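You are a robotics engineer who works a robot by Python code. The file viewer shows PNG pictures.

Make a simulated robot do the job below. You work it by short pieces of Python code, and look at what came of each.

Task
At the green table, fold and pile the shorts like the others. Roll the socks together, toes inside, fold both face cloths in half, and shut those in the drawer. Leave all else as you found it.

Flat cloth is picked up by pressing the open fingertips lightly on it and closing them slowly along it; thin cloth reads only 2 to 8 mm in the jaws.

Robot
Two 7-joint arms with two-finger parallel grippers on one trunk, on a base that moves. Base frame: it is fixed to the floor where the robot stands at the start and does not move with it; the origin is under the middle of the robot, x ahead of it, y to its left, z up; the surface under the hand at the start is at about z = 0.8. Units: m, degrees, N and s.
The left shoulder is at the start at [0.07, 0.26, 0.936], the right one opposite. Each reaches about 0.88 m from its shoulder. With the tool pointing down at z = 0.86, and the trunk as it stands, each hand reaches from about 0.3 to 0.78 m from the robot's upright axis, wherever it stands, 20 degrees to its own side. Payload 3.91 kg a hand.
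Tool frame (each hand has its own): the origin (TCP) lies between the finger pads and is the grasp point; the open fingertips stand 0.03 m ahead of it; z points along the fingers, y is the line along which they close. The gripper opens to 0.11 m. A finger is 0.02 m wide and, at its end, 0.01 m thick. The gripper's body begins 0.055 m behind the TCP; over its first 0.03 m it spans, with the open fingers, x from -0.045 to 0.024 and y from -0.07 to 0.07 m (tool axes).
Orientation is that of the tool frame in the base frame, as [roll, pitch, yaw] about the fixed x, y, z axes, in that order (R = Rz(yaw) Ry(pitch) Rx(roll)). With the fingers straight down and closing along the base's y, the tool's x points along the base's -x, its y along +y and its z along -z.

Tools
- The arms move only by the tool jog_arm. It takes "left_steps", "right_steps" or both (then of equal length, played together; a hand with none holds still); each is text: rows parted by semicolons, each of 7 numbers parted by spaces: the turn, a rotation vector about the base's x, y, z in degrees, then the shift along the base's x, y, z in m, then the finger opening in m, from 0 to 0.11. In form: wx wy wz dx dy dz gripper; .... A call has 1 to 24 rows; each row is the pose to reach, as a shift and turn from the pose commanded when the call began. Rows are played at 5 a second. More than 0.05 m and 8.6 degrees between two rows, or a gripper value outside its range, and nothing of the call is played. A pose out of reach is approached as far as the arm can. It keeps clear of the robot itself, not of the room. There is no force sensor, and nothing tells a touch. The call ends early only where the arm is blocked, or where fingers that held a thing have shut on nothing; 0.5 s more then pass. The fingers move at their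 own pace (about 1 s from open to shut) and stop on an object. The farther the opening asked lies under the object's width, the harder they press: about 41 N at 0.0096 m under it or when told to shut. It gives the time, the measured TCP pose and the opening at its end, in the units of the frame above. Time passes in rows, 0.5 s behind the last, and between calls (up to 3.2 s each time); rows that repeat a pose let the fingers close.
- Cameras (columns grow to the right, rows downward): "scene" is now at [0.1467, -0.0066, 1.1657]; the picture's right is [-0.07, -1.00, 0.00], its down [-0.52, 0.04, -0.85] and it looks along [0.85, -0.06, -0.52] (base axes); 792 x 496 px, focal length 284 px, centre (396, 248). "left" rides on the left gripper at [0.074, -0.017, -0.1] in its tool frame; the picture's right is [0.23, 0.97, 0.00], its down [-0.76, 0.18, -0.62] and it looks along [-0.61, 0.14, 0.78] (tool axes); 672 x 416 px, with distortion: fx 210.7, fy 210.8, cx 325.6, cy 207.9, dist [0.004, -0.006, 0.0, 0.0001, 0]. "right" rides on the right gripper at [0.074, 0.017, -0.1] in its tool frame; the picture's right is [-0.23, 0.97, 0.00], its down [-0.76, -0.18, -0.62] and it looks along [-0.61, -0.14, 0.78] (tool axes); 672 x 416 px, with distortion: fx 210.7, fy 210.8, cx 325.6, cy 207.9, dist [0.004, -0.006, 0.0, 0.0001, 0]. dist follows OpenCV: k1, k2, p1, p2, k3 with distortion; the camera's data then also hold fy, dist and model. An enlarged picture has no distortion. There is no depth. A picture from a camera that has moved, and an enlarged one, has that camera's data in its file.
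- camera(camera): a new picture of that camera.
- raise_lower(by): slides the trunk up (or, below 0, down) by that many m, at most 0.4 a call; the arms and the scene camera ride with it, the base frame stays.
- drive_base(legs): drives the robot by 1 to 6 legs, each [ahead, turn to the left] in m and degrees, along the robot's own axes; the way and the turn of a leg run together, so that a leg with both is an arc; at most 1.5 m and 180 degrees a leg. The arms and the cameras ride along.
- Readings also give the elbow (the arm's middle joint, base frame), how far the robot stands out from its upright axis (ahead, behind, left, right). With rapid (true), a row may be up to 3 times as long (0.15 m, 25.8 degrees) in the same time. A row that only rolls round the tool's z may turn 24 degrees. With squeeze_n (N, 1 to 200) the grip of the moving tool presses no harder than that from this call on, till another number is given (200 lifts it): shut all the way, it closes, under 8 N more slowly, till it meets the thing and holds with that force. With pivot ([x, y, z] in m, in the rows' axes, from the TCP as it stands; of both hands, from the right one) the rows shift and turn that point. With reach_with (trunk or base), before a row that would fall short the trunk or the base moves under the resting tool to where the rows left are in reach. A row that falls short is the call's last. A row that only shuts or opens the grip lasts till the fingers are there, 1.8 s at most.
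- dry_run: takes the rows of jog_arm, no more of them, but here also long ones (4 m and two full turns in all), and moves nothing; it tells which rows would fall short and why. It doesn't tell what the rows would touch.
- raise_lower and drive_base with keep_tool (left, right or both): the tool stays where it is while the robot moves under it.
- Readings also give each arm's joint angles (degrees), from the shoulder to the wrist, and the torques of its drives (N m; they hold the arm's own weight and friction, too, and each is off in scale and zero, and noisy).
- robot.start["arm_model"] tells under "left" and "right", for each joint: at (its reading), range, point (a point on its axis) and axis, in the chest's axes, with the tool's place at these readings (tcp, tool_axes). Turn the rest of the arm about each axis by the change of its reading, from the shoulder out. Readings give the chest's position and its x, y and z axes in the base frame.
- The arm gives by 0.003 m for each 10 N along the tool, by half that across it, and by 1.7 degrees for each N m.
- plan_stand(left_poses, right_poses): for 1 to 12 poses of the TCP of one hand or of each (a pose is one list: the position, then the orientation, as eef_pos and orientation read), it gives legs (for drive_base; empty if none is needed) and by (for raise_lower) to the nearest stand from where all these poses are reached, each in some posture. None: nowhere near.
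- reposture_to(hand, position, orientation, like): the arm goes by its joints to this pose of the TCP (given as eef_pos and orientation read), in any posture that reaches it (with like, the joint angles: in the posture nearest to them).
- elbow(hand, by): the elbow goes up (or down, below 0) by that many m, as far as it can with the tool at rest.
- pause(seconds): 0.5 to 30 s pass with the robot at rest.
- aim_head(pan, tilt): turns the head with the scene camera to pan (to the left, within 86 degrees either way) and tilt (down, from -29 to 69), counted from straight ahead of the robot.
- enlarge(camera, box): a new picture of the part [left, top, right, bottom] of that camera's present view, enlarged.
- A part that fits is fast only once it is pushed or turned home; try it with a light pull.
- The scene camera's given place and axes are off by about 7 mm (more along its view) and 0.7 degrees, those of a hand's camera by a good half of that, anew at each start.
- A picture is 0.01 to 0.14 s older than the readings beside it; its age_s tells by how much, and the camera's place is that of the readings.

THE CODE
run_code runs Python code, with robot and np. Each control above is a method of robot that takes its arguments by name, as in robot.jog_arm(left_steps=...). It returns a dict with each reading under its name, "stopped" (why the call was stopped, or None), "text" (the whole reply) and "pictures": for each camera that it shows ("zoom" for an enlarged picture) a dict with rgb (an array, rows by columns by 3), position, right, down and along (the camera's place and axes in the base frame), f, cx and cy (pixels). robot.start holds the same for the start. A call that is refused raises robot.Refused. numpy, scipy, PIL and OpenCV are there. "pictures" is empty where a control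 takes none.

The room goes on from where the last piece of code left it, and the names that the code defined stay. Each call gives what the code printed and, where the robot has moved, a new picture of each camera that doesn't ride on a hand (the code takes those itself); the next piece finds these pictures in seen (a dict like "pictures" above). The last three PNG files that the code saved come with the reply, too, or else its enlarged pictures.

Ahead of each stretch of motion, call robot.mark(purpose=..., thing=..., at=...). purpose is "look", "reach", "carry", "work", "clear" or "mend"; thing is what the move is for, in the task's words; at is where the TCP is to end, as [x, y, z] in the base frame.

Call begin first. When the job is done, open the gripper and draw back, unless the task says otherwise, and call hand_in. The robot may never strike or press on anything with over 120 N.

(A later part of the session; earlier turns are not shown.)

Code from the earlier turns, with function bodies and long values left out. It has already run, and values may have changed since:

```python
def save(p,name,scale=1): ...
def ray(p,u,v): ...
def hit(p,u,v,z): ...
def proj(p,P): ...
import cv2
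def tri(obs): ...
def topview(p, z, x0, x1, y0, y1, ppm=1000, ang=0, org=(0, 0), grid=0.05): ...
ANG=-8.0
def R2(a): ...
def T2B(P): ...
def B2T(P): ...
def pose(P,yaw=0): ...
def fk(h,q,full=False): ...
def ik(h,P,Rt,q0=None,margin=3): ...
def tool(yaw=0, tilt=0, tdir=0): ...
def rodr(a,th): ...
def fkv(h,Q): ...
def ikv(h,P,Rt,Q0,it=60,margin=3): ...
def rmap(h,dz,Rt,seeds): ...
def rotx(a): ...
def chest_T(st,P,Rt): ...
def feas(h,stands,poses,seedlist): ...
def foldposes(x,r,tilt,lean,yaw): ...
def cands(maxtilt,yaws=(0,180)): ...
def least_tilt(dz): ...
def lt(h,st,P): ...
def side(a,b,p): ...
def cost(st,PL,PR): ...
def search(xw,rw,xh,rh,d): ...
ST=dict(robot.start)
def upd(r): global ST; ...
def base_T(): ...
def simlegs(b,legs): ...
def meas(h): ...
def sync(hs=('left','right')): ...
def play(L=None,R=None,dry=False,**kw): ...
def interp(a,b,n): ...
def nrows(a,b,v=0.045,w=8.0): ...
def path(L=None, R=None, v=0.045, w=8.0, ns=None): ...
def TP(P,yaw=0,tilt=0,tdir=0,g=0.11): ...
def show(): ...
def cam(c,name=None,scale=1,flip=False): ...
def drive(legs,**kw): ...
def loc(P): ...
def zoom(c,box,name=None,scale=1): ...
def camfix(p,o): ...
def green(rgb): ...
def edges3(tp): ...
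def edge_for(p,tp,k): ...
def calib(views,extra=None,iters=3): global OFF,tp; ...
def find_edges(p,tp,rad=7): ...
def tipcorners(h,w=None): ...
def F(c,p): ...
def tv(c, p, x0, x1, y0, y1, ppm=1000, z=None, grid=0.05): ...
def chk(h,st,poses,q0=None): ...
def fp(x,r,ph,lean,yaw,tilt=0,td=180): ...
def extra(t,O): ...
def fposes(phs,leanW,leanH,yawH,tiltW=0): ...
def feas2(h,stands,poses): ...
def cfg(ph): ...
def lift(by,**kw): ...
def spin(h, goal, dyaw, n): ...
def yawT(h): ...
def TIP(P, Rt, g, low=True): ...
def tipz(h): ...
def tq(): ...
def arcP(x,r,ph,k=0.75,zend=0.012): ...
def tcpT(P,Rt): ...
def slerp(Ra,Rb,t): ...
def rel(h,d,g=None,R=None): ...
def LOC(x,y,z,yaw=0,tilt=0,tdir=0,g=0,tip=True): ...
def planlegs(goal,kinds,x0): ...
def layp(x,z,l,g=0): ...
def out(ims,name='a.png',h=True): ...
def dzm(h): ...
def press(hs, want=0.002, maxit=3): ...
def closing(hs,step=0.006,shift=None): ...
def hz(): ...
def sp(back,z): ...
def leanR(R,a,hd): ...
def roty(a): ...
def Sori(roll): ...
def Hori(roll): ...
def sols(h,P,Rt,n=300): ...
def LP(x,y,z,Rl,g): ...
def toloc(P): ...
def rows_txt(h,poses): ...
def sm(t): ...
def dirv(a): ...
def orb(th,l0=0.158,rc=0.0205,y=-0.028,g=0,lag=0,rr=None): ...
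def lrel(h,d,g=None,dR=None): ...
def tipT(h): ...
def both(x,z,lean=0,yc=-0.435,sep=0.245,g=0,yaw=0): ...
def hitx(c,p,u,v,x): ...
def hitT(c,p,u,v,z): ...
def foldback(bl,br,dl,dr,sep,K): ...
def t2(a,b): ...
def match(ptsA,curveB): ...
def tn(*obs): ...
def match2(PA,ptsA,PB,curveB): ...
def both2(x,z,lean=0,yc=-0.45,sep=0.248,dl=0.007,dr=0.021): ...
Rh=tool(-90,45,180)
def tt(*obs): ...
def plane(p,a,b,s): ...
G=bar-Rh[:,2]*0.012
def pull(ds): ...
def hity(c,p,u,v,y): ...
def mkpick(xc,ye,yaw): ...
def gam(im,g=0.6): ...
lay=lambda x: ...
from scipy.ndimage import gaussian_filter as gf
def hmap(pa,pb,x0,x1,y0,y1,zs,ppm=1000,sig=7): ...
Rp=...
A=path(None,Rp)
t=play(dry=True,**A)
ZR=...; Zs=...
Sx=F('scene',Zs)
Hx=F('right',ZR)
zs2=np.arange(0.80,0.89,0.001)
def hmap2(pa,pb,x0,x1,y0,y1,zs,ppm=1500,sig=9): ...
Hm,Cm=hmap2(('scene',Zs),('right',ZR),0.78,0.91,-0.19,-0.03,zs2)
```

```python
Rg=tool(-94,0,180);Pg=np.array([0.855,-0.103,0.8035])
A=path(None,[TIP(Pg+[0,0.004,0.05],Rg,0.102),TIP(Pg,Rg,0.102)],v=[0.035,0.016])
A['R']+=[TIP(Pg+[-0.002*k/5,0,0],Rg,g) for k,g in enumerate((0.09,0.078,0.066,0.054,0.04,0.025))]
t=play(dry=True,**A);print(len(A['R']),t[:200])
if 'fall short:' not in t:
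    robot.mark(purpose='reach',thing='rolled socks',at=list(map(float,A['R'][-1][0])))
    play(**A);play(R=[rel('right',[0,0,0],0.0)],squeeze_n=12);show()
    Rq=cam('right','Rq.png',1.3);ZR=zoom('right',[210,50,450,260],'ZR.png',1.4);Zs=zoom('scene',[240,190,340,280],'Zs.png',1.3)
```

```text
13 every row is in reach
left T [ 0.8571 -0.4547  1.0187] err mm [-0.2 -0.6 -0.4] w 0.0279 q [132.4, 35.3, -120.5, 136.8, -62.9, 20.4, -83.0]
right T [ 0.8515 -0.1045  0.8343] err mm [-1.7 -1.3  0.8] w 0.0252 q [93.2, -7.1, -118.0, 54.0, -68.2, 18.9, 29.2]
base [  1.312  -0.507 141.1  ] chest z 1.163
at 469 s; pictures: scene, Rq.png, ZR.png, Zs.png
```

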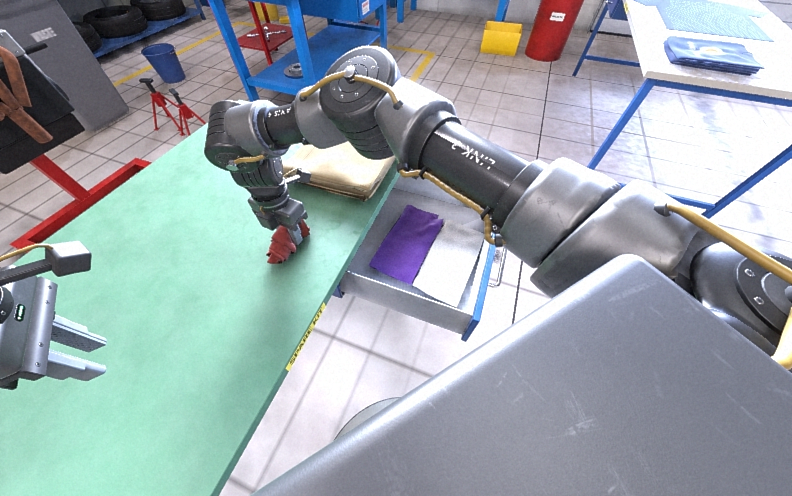

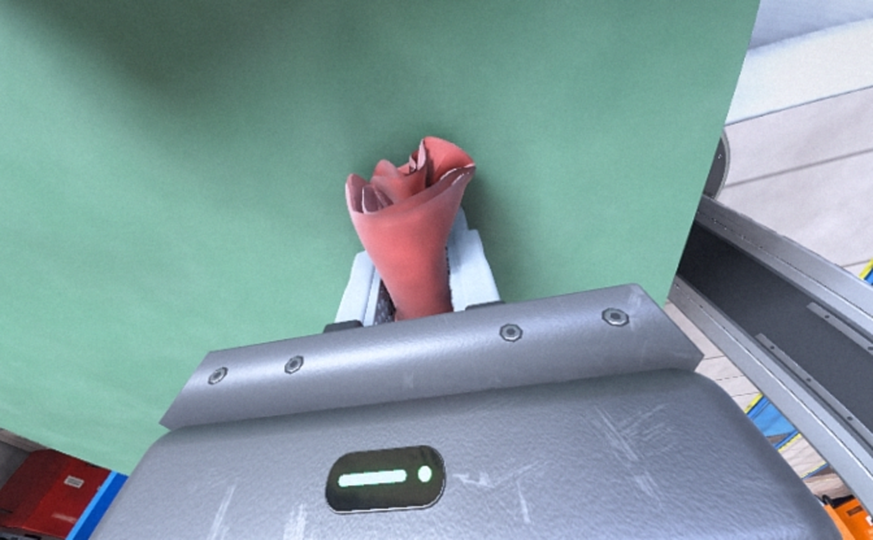

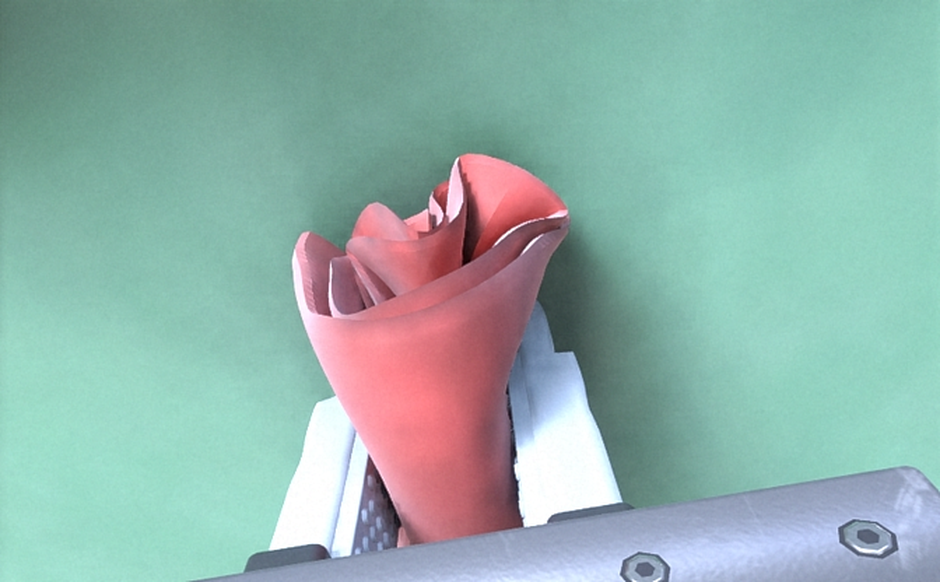

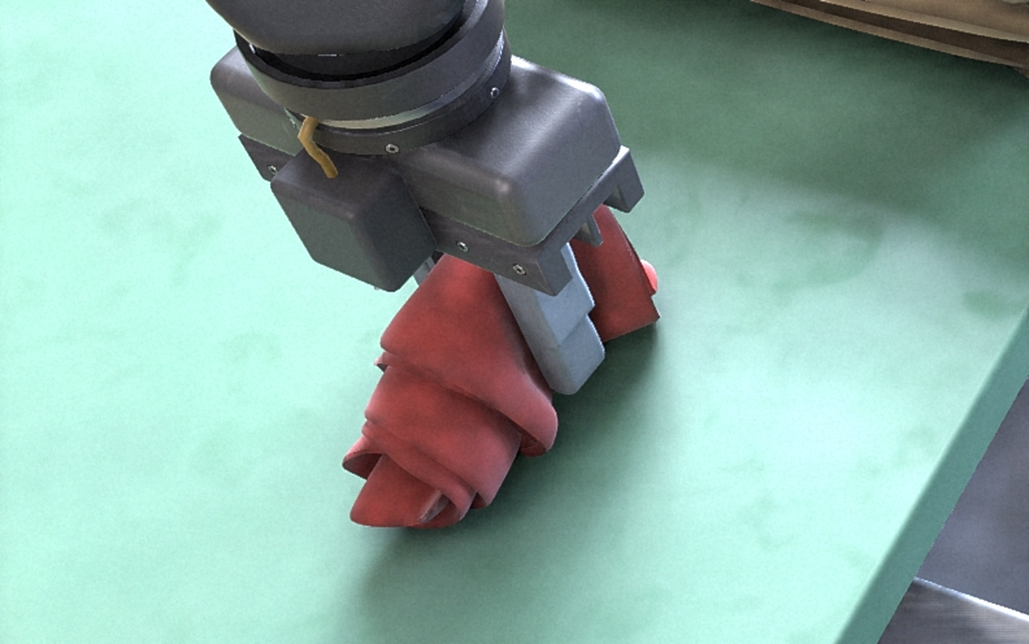

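```python
robot.mark(purpose='carry',thing='rolled socks',at=list(map(float,T2B([1.22,0.27,0.675]))))
A=path(None,[TIP([0.855,-0.103,0.825],Rg,0),TIP([0.88,-0.095,0.875],tool(-88,0,180),0)],v=[0.012,0.028]);play(**A);show()
Zs=zoom('scene',[240,160,360,280],'Zs.png',1.3);ZR=zoom('right',[210,50,450,260],'ZR.png',1.2)
for lean in (20,14):
    Rp=[TIP([0.99,-0.06,0.89],tool(-70,0,90),0),TIP([1.11,0.06,0.87],tool(-40,2,90),0),TIP([1.19,0.21,0.80],tool(-8,10,90),0),TIP([1.205,0.262,0.72],tool(0,lean,90),0,False),TIP([1.205,0.278,0.655],tool(0,lean,90),0,False)]
    A=path(None,Rp);print(lean,len(A['R']),play(dry=True,**A)[:400])
```

```text
left T [ 0.8573 -0.4545  1.0188] err mm [ 0.  -0.4 -0.3] w 0.0279 q [132.4, 35.3, -120.5, 136.8, -62.9, 20.5, -83.0]
right T [ 0.8786 -0.0963  0.9056] err mm [-1.5 -1.1  0.6] w 0.0236 q [101.1, 0.1, -112.7, 68.4, -72.5, 18.7, 28.0]
base [  1.312  -0.507 141.1  ] chest z 1.163
20 17 every row is in reach
14 17 every row is in reach
at 471 s; pictures: scene, Zs.png, ZR.png
```

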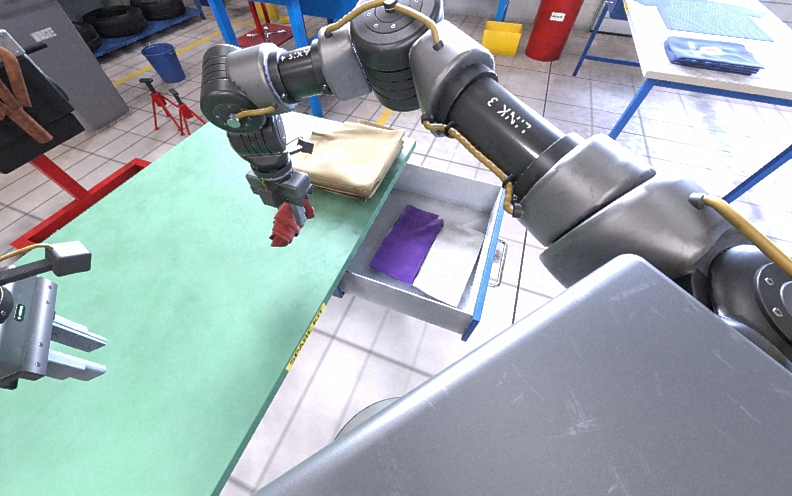

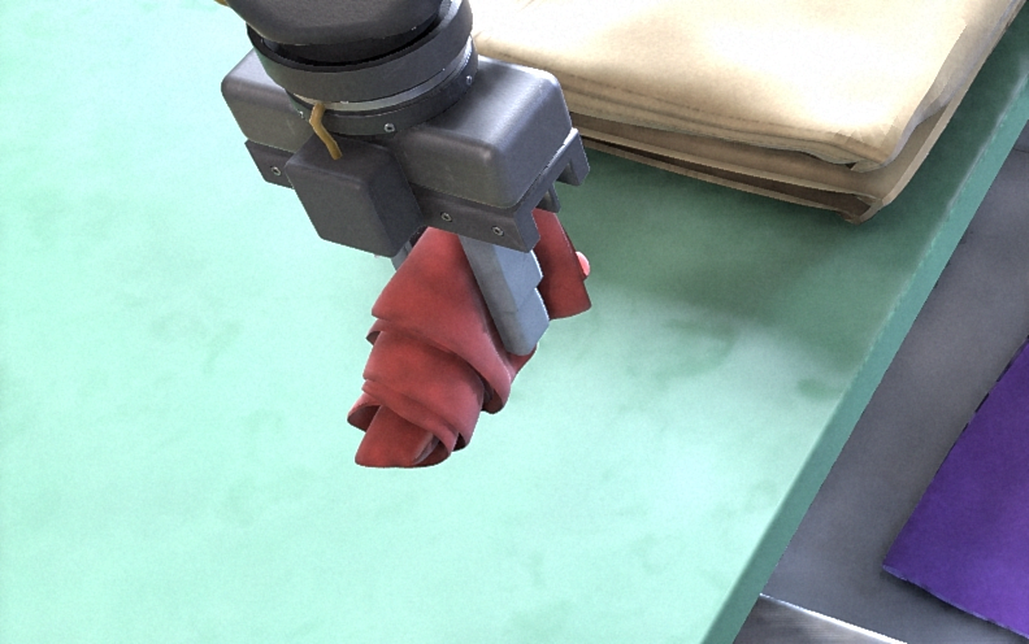

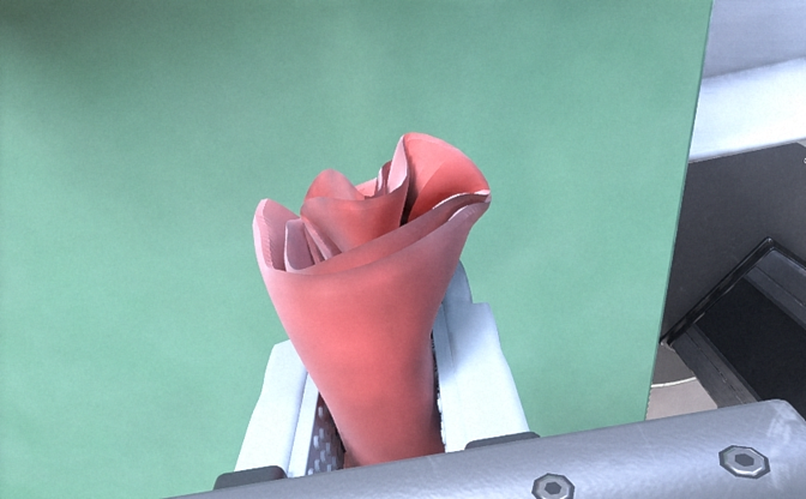

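```python
Rp=[TIP([0.99,-0.06,0.89],tool(-70,0,90),0),TIP([1.11,0.06,0.87],tool(-40,2,90),0),TIP([1.19,0.21,0.80],tool(-8,10,90),0),TIP([1.205,0.262,0.725],tool(0,18,90),0,False),TIP([1.205,0.275,0.68],tool(0,18,90),0,False)]
A=path(None,Rp,v=[0.04,0.045,0.045,0.035,0.022]);t=play(dry=True,**A);print(len(A['R']),t[:200])
if 'fall short:' not in t:
    play(**A);show()
    Rq=cam('right','Rq.png',1.5);Zs=zoom('scene',[400,165,520,265],'Zs.png',1.5)
```

```text
18 every row is in reach
left T [ 0.8572 -0.4547  1.0188] err mm [-0.1 -0.6 -0.3] w 0.0279 q [132.2, 35.3, -120.5, 136.8, -62.8, 20.3, -83.0]
right T [1.204  0.2645 0.7089] err mm [-1.2 -1.   0.4] w 0.0214 q [80.3, 48.2, -119.8, 69.5, -48.5, -11.3, -103.7]
base [  1.312  -0.507 141.1  ] chest z 1.164
at 477 s; pictures: scene, Rq.png, Zs.png
```

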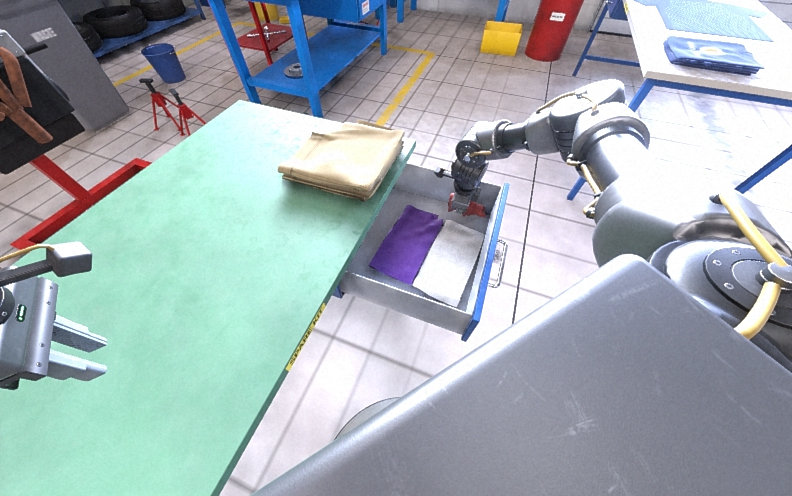

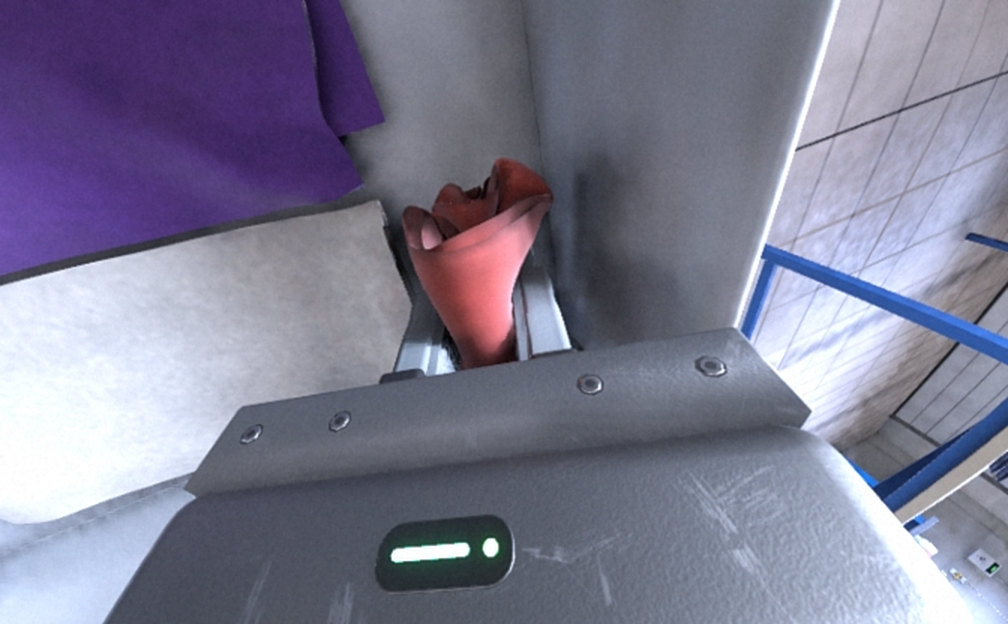

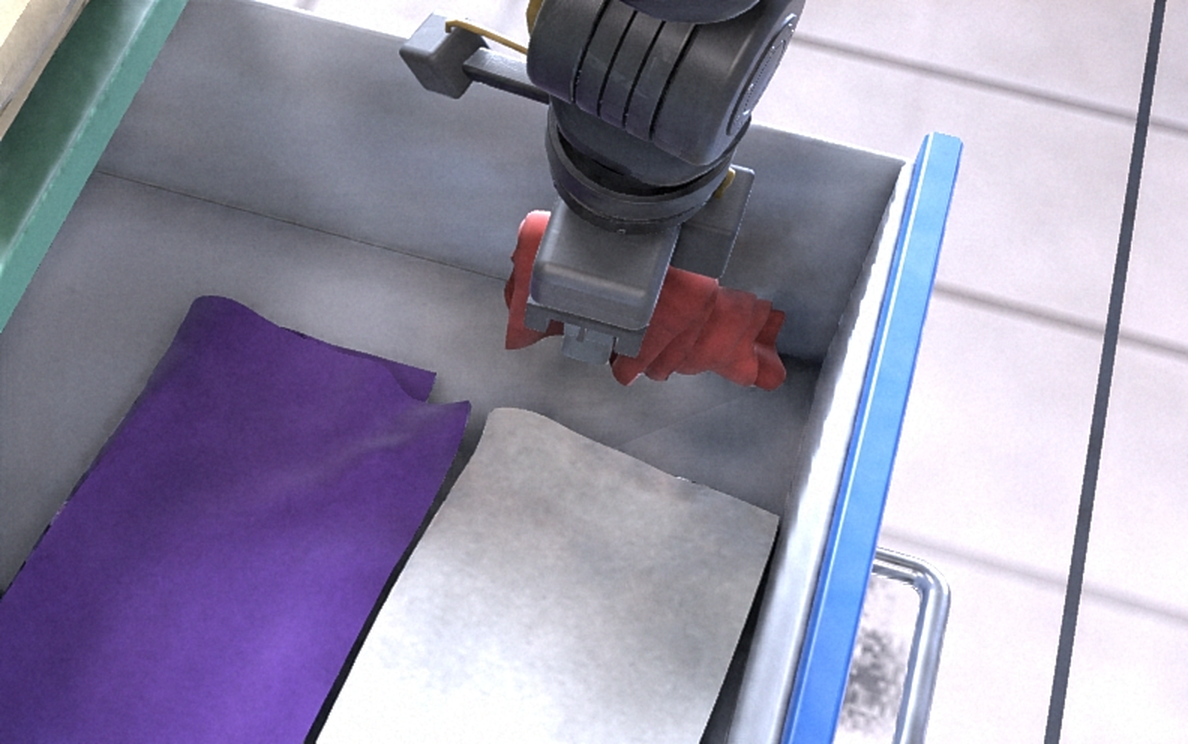

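```python
print('wall foot',hitT('right',Rq,535/1.5,130/1.5,0.635),'wall top',hitT('right',Rq,790/1.5,165/1.5,0.758),'core',hity('scene',Zs,785/1.5,372/1.5,0.265),'front foot',hitT('scene',Zs,815/1.5,400/1.5,0.635))
Rr=tool(0,18,90)
Rp=[TIP([1.216,0.279,0.651],Rr,0,False)]
A=path(None,Rp,v=0.014);play(**A)
robot.mark(purpose='work',thing='rolled socks',at=list(map(float,T2B([1.247,0.27,0.681]))))
play(R=[TIP([1.216,0.279,0.653],Rr,0.048,False)]*2+[TIP([x,0.279,0.653],Rr,0.048,False) for x in (1.222,1.229,1.236,1.242,1.247)],squeeze_n=200);show()
Rq=cam('right','Rq.png',1.5);Zs=zoom('scene',[430,180,510,250],'Zs.png',1.5)
```

```text
wall foot [1.16474489 0.32705916 0.635     ] wall top [1.16526323 0.33115403 0.758     ] core [1.286 0.265 0.688] front foot [1.30572113 0.30557269 0.635     ]
left T [ 0.8572 -0.4545  1.0187] err mm [-0.1 -0.4 -0.4] w 0.0279 q [132.2, 35.3, -120.5, 136.8, -62.8, 20.3, -83.0]
right T [1.2452 0.268  0.6814] err mm [-2.  -1.5 -0.1] w 0.0474 q [76.8, 51.6, -120.8, 69.8, -43.4, -12.1, -106.8]
base [  1.312  -0.507 141.1  ] chest z 1.1639
at 480 s; pictures: scene, Rq.png, Zs.png
```

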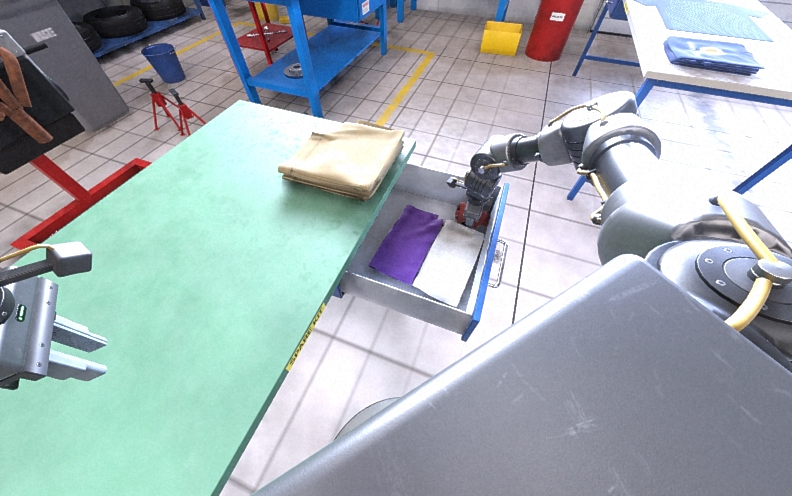

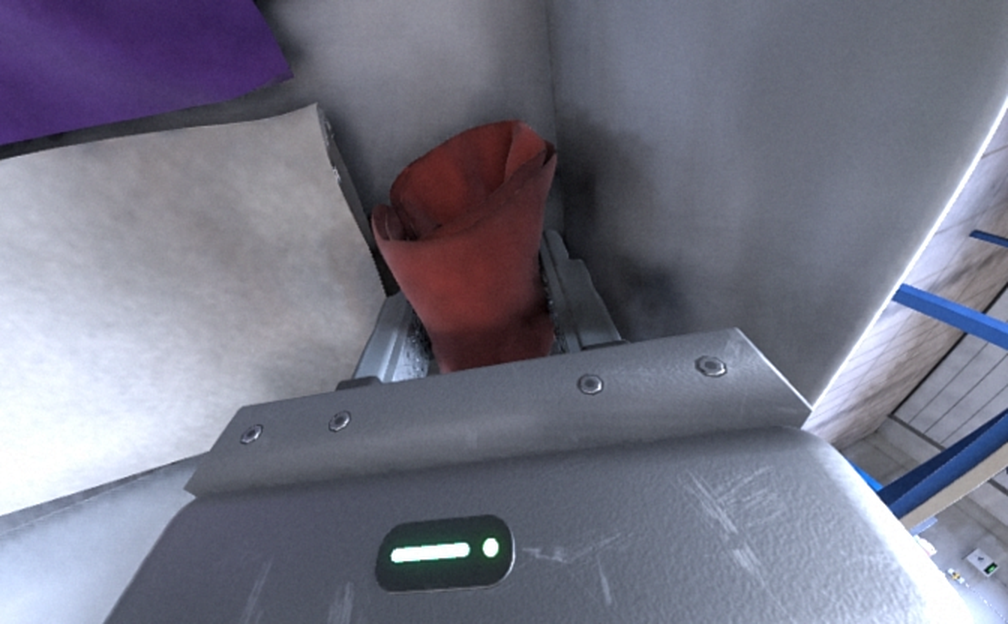

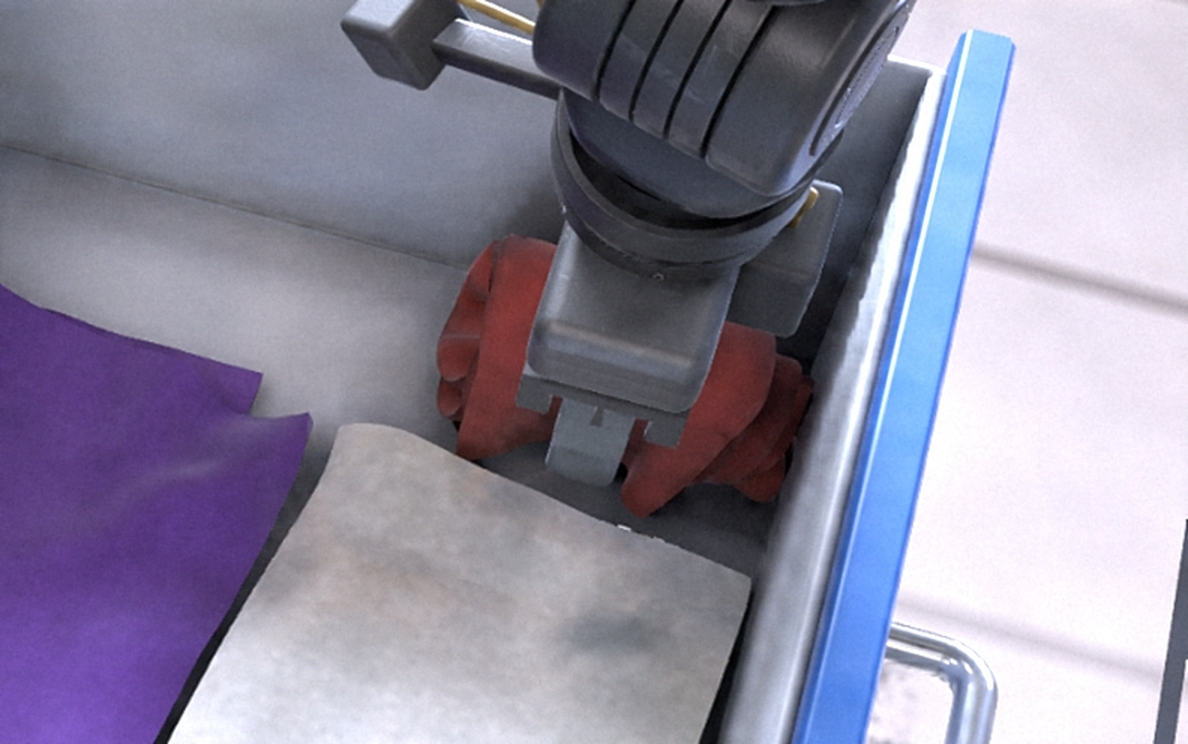

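```python
Rp=[TIP([1.246,0.276,0.659],tool(0,16,90),0.068,False),TIP([1.246,0.270,0.668],tool(0,13,90),0.086,False),TIP([1.246,0.266,0.70],tool(0,10,90),0.088,False),TIP([1.245,0.255,0.745],tool(0,8,90),0.088,False),TIP([1.26,0.22,0.80],tool(-15,4,120),0.07,False)]
A=path(None,Rp,v=[0.02,0.02,0.018,0.03,0.04],ns=[1,2,0,0,0]);t=play(dry=True,**A);print(len(A['R']),t[:200])
if 'fall short:' not in t:
    robot.mark(purpose='clear',thing='rolled socks',at=list(map(float,Rp[-1][0])))
    play(**A);show()
    Rq=cam('right','Rq.png',1.5);Zs=zoom('scene',[440,190,505,240],'Zs.png',1.4)
```

```text
9 every row is in reach
left T [ 0.8566 -0.4541  1.0184] err mm [-0.6  0.1 -0.7] w 0.0279 q [132.2, 35.2, -120.5, 136.8, -62.8, 20.3, -83.0]
right T [1.2593 0.2175 0.8297] err mm [-1.8 -0.5 -0.2] w 0.0697 q [94.8, 64.0, -112.5, 88.1, -69.0, -0.2, -89.8]
base [  1.312  -0.507 141.1  ] chest z 1.1639
at 486 s; pictures: scene, Rq.png, Zs.png
```

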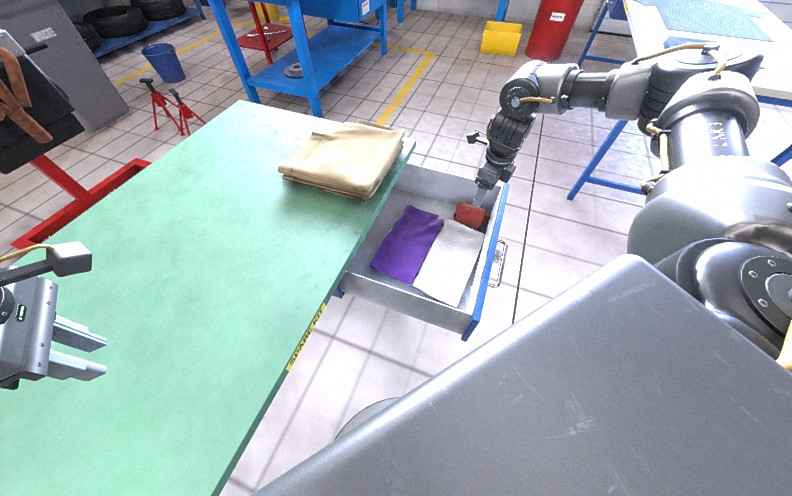

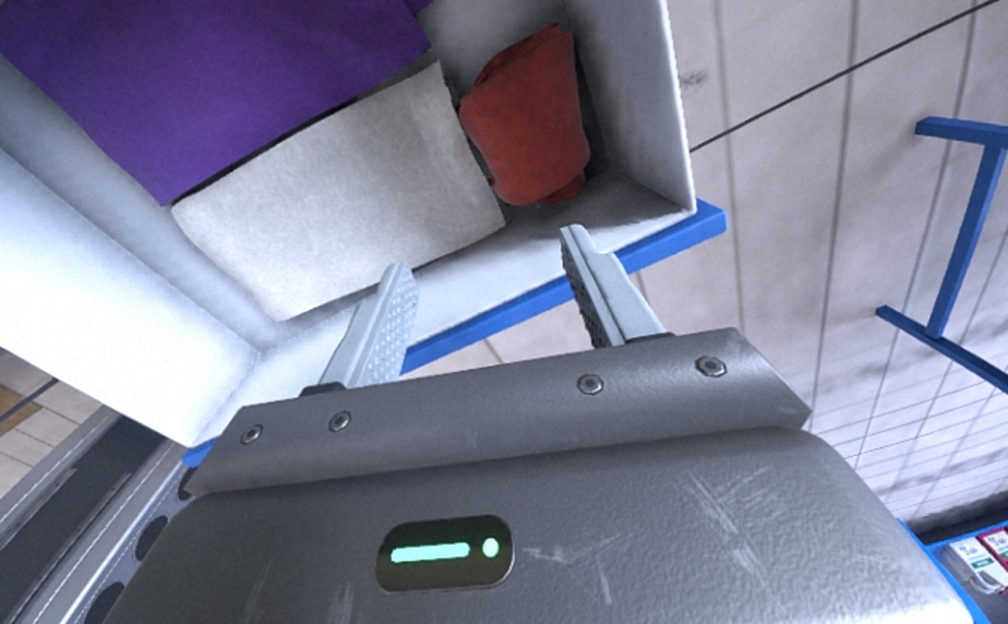

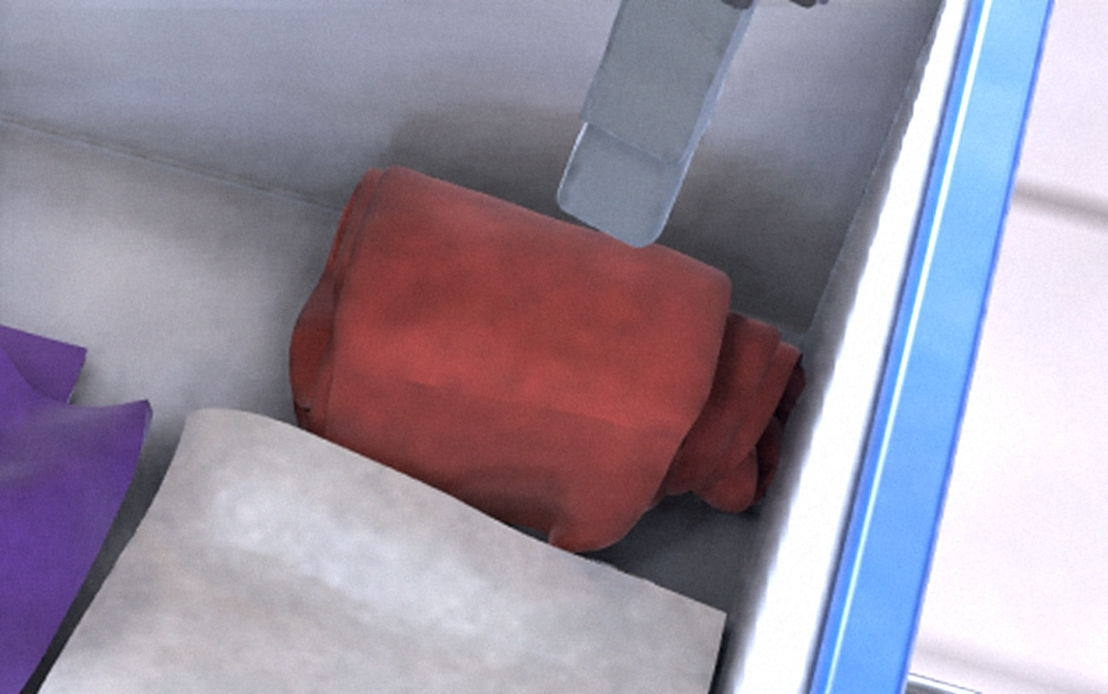

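```python
Hw=zoom('right',[200,5,420,170]);out(cv2.resize(gam(Hw['rgb'],0.7),None,fx=1.5,fy=1.5,interpolation=cv2.INTER_CUBIC),'Za.png')
Zall=zoom('scene',[355,175,520,320],'Zs.png',1.5)
print('front outer top',hity('scene',Zs,(990)/1.4,0/1.4,0.342))
Go=G+[0.34,0,0];RhB=R2(ANG)@Rh
Rp=[TP([1.35,0.16,0.83],-55,15,180,0.05),TP([1.415,0.115,0.78],-85,35,180,0.036),[T2B(Go-Rh[:,2]*0.05),RhB,0.036]]
A=path(None,Rp);print(len(A['R']),play(dry=True,**A)[:300])
B=path(None,Rp+[[T2B(Go),RhB,0.036],[T2B(G),RhB,0.036],[T2B(G-Rh[:,2]*0.08),RhB,0.036]]);print(play(dry=True,**B)[:400])
```

```text
front outer top [1.315 0.342 0.737]
13 every row is in reach
every row is in reach
at 486 s; pictures: scene, Za.png, Zs.png
```

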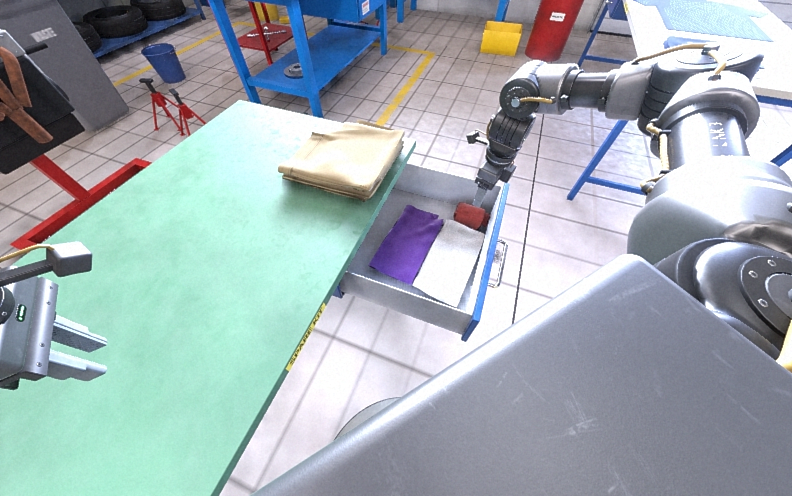

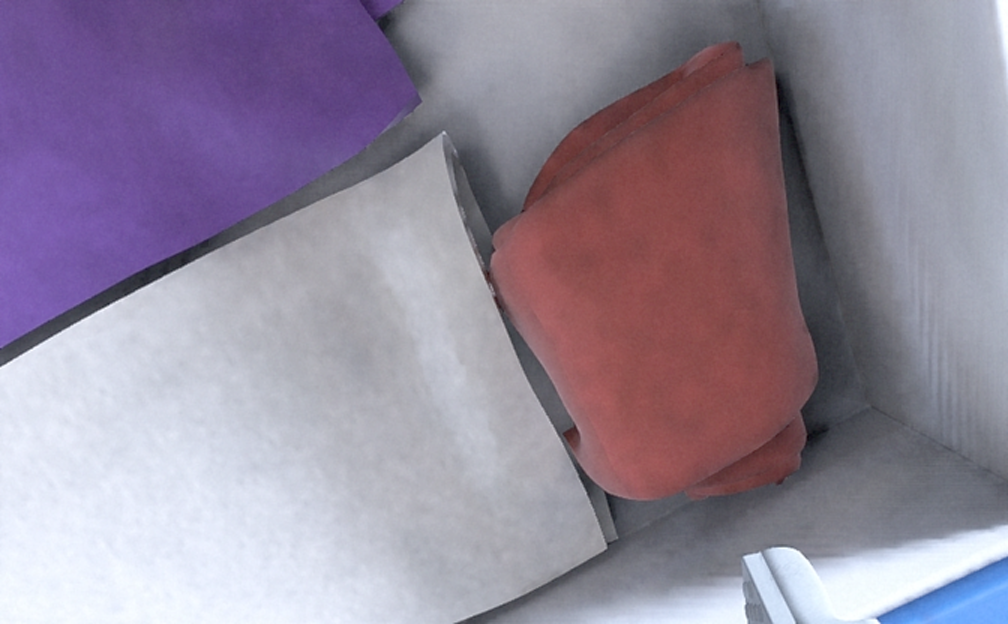

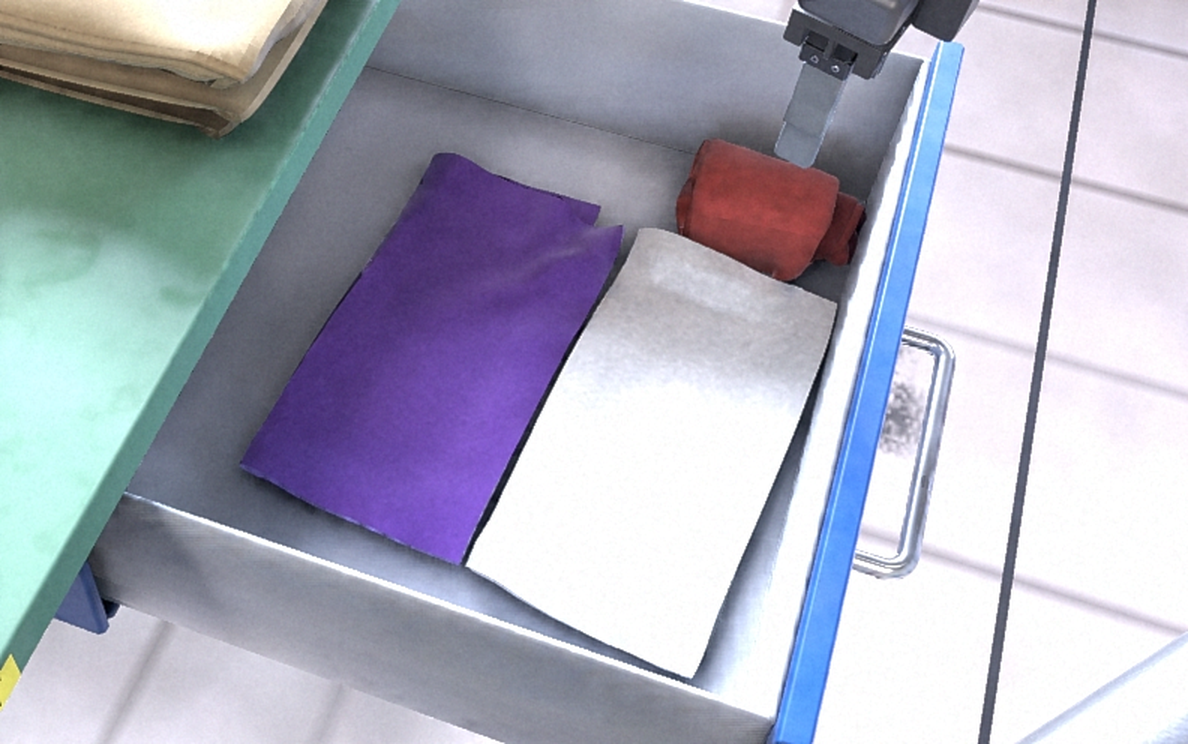

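```python
robot.mark(purpose='reach',thing='drawer handle',at=list(map(float,T2B(Go))))
play(**A);show()
Rq=cam('right','Rq.png',1.6);Zd2=zoom('scene',[460,215,560,305],'Zd.png',1.3)
Hq=F('right',Rq)
for P in ([1.367,0.05,0.6746],[1.367,0.108,0.6746],[1.367,0.17,0.6746]): print(np.array(proj(Hq,T2B(P)))*1.6,np.array(proj(F('scene',Zd2),T2B(P)))*1.3)
```

```text
left T [ 0.8571 -0.4539  1.0188] err mm [-0.1  0.2 -0.3] w 0.0279 q [132.3, 35.3, -120.5, 136.8, -62.9, 20.4, -83.0]
right T [1.4101 0.1068 0.7183] err mm [-1.1 -1.1 -0.1] w 0.0357 q [75.1, 90.3, -145.3, 98.0, 17.0, 19.1, -32.7]
base [  1.312  -0.507 141.1  ] chest z 1.1634
[541.52178319 335.16818823] [438.1679172  471.08172633]
[520.01616219 247.81929018] [461.61851358 351.36030295]
[484.59063857 103.93223613] [484.75388944 233.24816272]
at 489 s; pictures: scene, Rq.png, Zd.png
```

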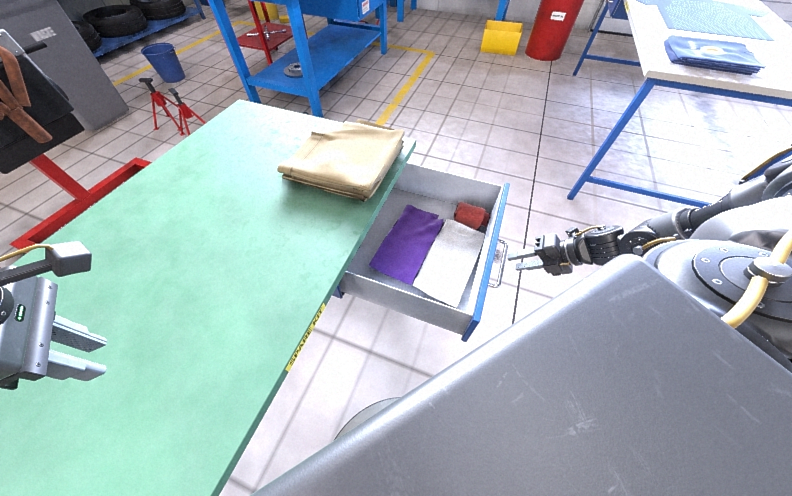

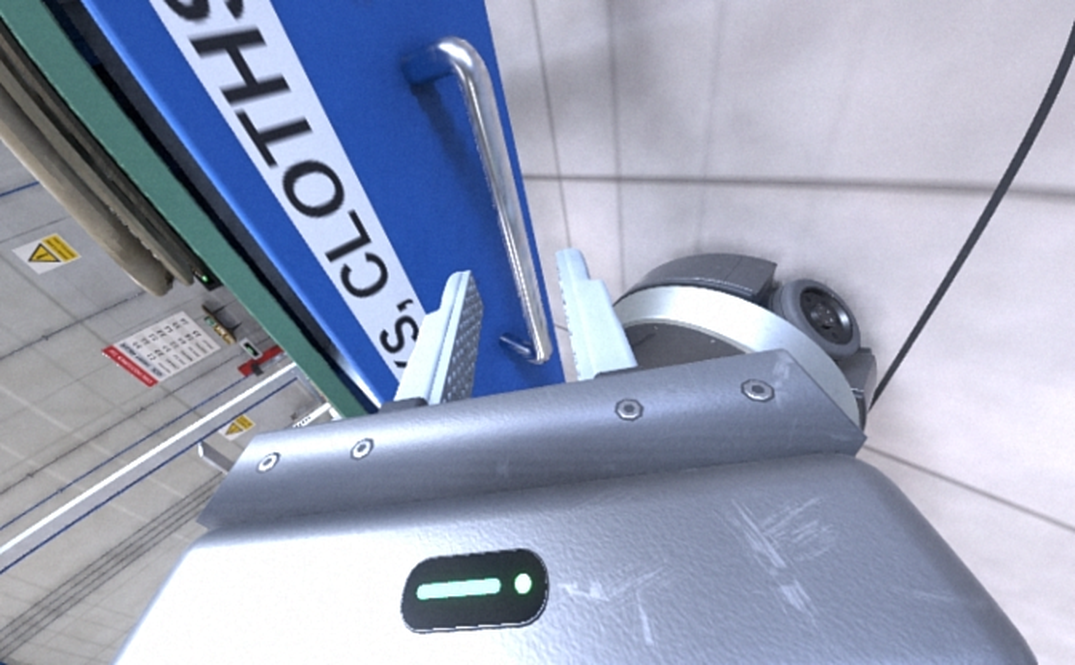

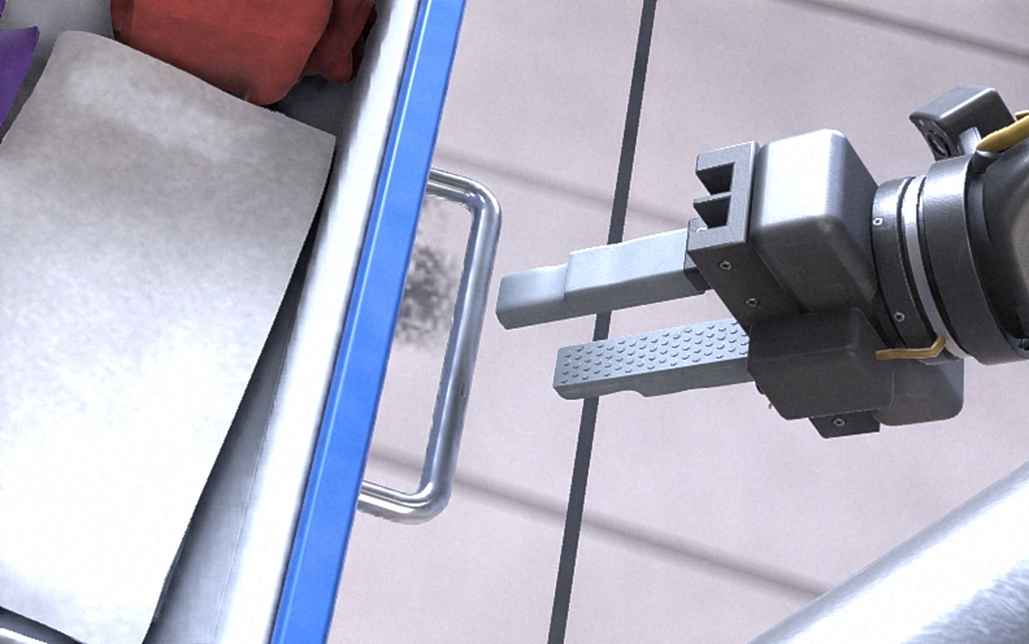

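```python
A=path(None,[[T2B(Go),RhB,0.036]],v=0.022);A['R']+=[[T2B(Go),RhB,0.0]]*2
play(**A);show()
ds=[0.335,0.322,0.30,0.272,0.24,0.205,0.17,0.135,0.103,0.075,0.052,0.033,0.019,0.009,0.003,0.0]
t=play(dry=True,R=[[T2B(G+[d,0,0]),RhB,0.0] for d in ds]);print(t[:200])
if 'fall short:' not in t and ST['right_width']>0.008:
    robot.mark(purpose='work',thing='drawer',at=list(map(float,T2B(G))))
    e=pull(ds);tq()
    Rq=cam('right','Rq.png',1.4);Zd2=zoom('scene',[310,170,450,320],'Zd.png',1.4)
```

```text
left T [ 0.8572 -0.4544  1.0188] err mm [-0.1 -0.3 -0.3] w 0.0279 q [132.4, 35.3, -120.5, 136.8, -62.9, 20.4, -83.0]
right T [1.3744 0.1066 0.683 ] err mm [-1.4 -1.2 -0.1] w 0.0117 q [57.3, 81.6, -132.4, 93.8, 23.6, 14.9, -28.6]
base [  1.312  -0.507 141.1  ] chest z 1.1631
every row is in reach
0.0 [-1.  -2.4  0.1] 0.0117
    left tipz 0.989 dz mm 0.0 tq [17.24, -4.25, 5.14, -3.4, 0.13, 0.03, -0.18]
    right tipz 0.6507 dz mm 0.1 tq [17.6, 6.17, 7.52, 0.28, 1.88, -0.13, -0.05]
at 495 s; pictures: scene, Rq.png, Zd.png
```

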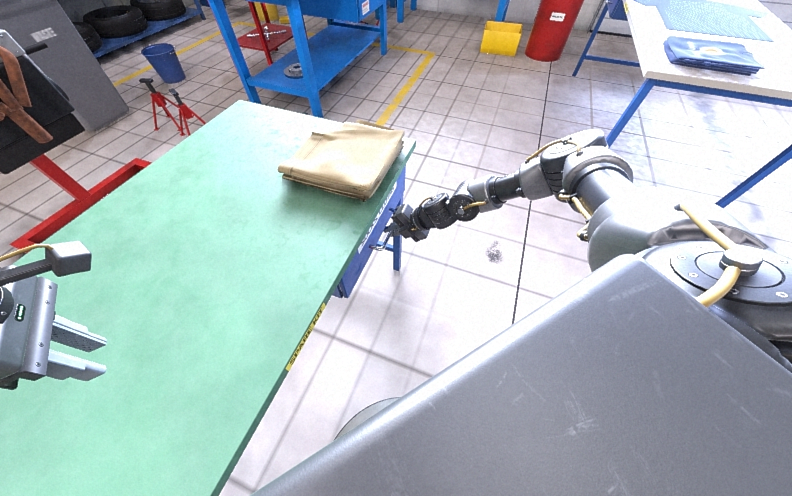

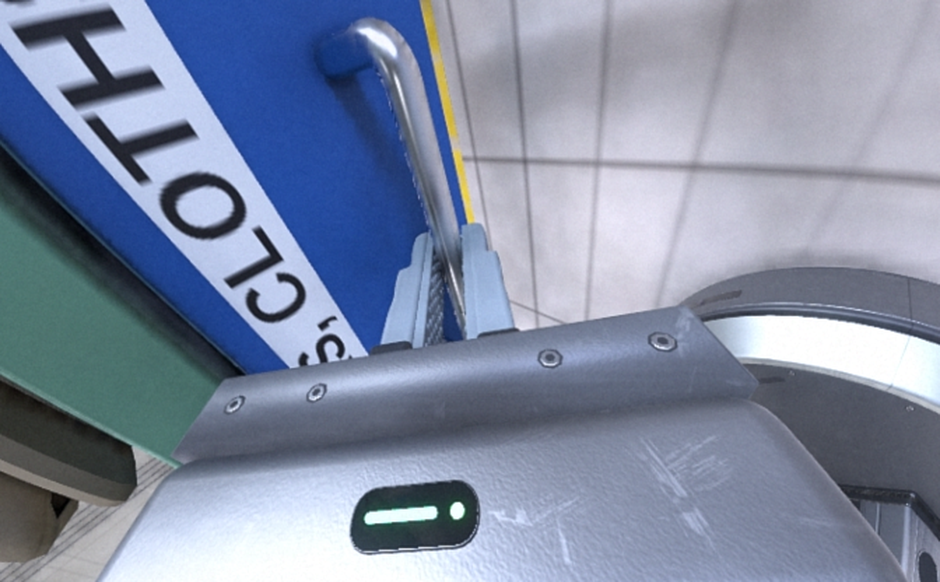

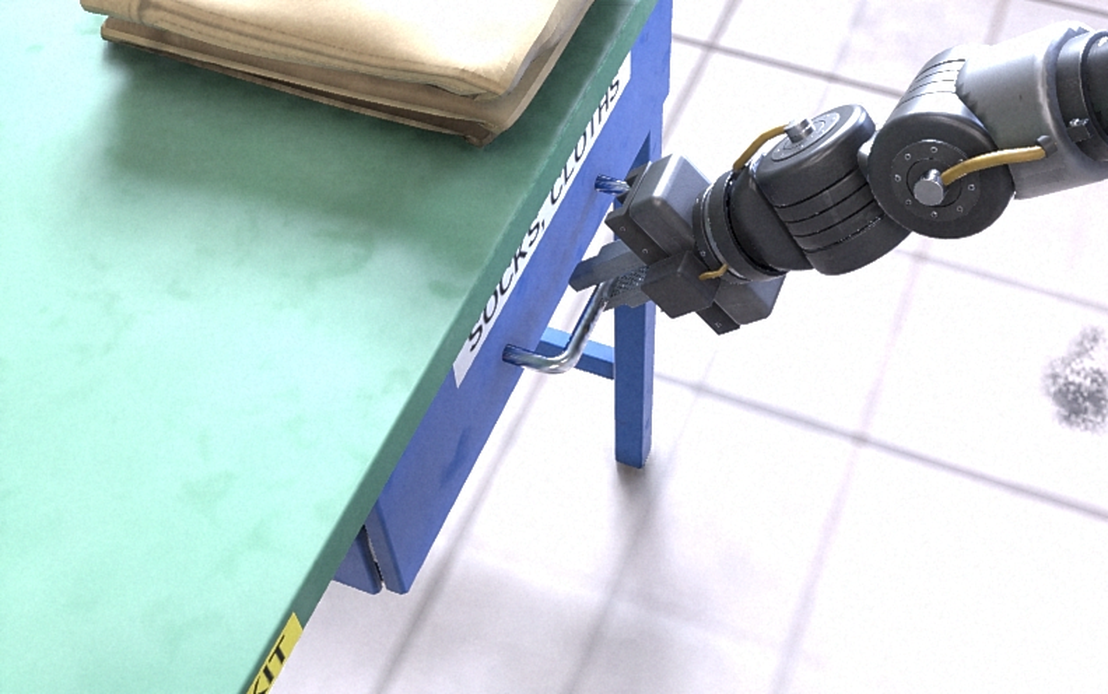

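```python
e=pull([-0.003]);tq()
if e[0]<0.0003:
    e=pull([-0.006]);tq()
Gs=B2T(np.array(ST['right_eef_pos']));print(Gs-G)
```

```text
-0.003 [ 2.  -2.4  0.1] 0.0117
    left tipz 0.9892 dz mm 0.1 tq [17.24, -3.43, 4.17, -3.37, 0.02, -0.06, -0.08]
    right tipz 0.6507 dz mm 0.1 tq [19.23, 3.05, 9.43, 0.84, 2.62, -0.09, -0.08]
[-0.00101626 -0.00237396  0.00011472]
at 495 s; pictures: scene
```

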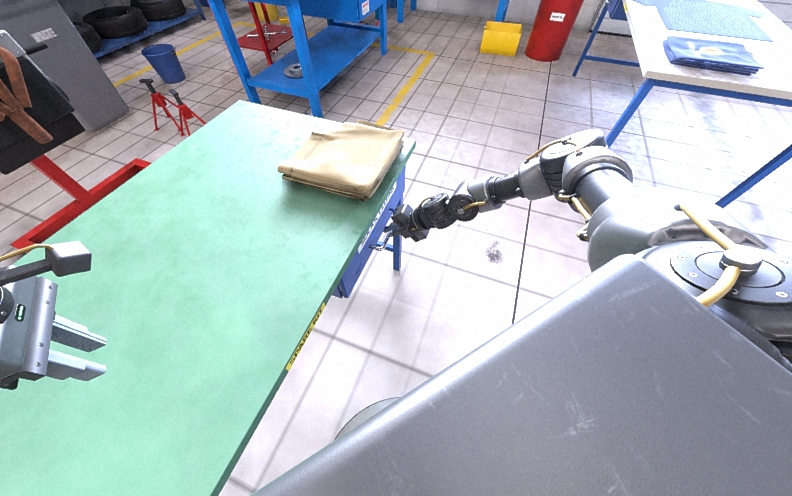

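```python
G1=G+[-0.001,0,0]
Rp=[[T2B(G1),RhB,0.034],[T2B(G1-Rh[:,2]*0.05),RhB,0.036],TP([1.13,0.10,0.82],-90,35,180,0.07),TP([1.15,0.09,0.97],-90,22,180,0.08)]
A=path(None,Rp,v=[0.02,0.025,0.045,0.045],ns=[3,0,0,0]);t=play(dry=True,**A);print(len(A['R']),t[:200])
if 'fall short:' not in t:
    robot.mark(purpose='clear',thing='drawer',at=list(map(float,Rp[-1][0])))
    play(**A);show()
    Rq=cam('right','Rq.png',1.5);Zd2=zoom('scene',[310,170,450,320],'Zd.png',1.3);Zp=zoom('scene',[265,105,425,210],'Zp.png',1.5)
```

```text
12 every row is in reach
left T [ 0.8572 -0.4544  1.0188] err mm [-0.1 -0.3 -0.3] w 0.0279 q [132.5, 35.3, -120.5, 136.8, -62.9, 20.6, -83.0]
right T [1.1491 0.0886 0.9704] err mm [-1.1 -1.3  0.4] w 0.0809 q [111.7, 64.4, -107.9, 117.7, -65.8, 3.4, 15.5]
base [  1.312  -0.507 141.1  ] chest z 1.1625
at 499 s; pictures: scene, Rq.png, Zd.png, Zp.png
```

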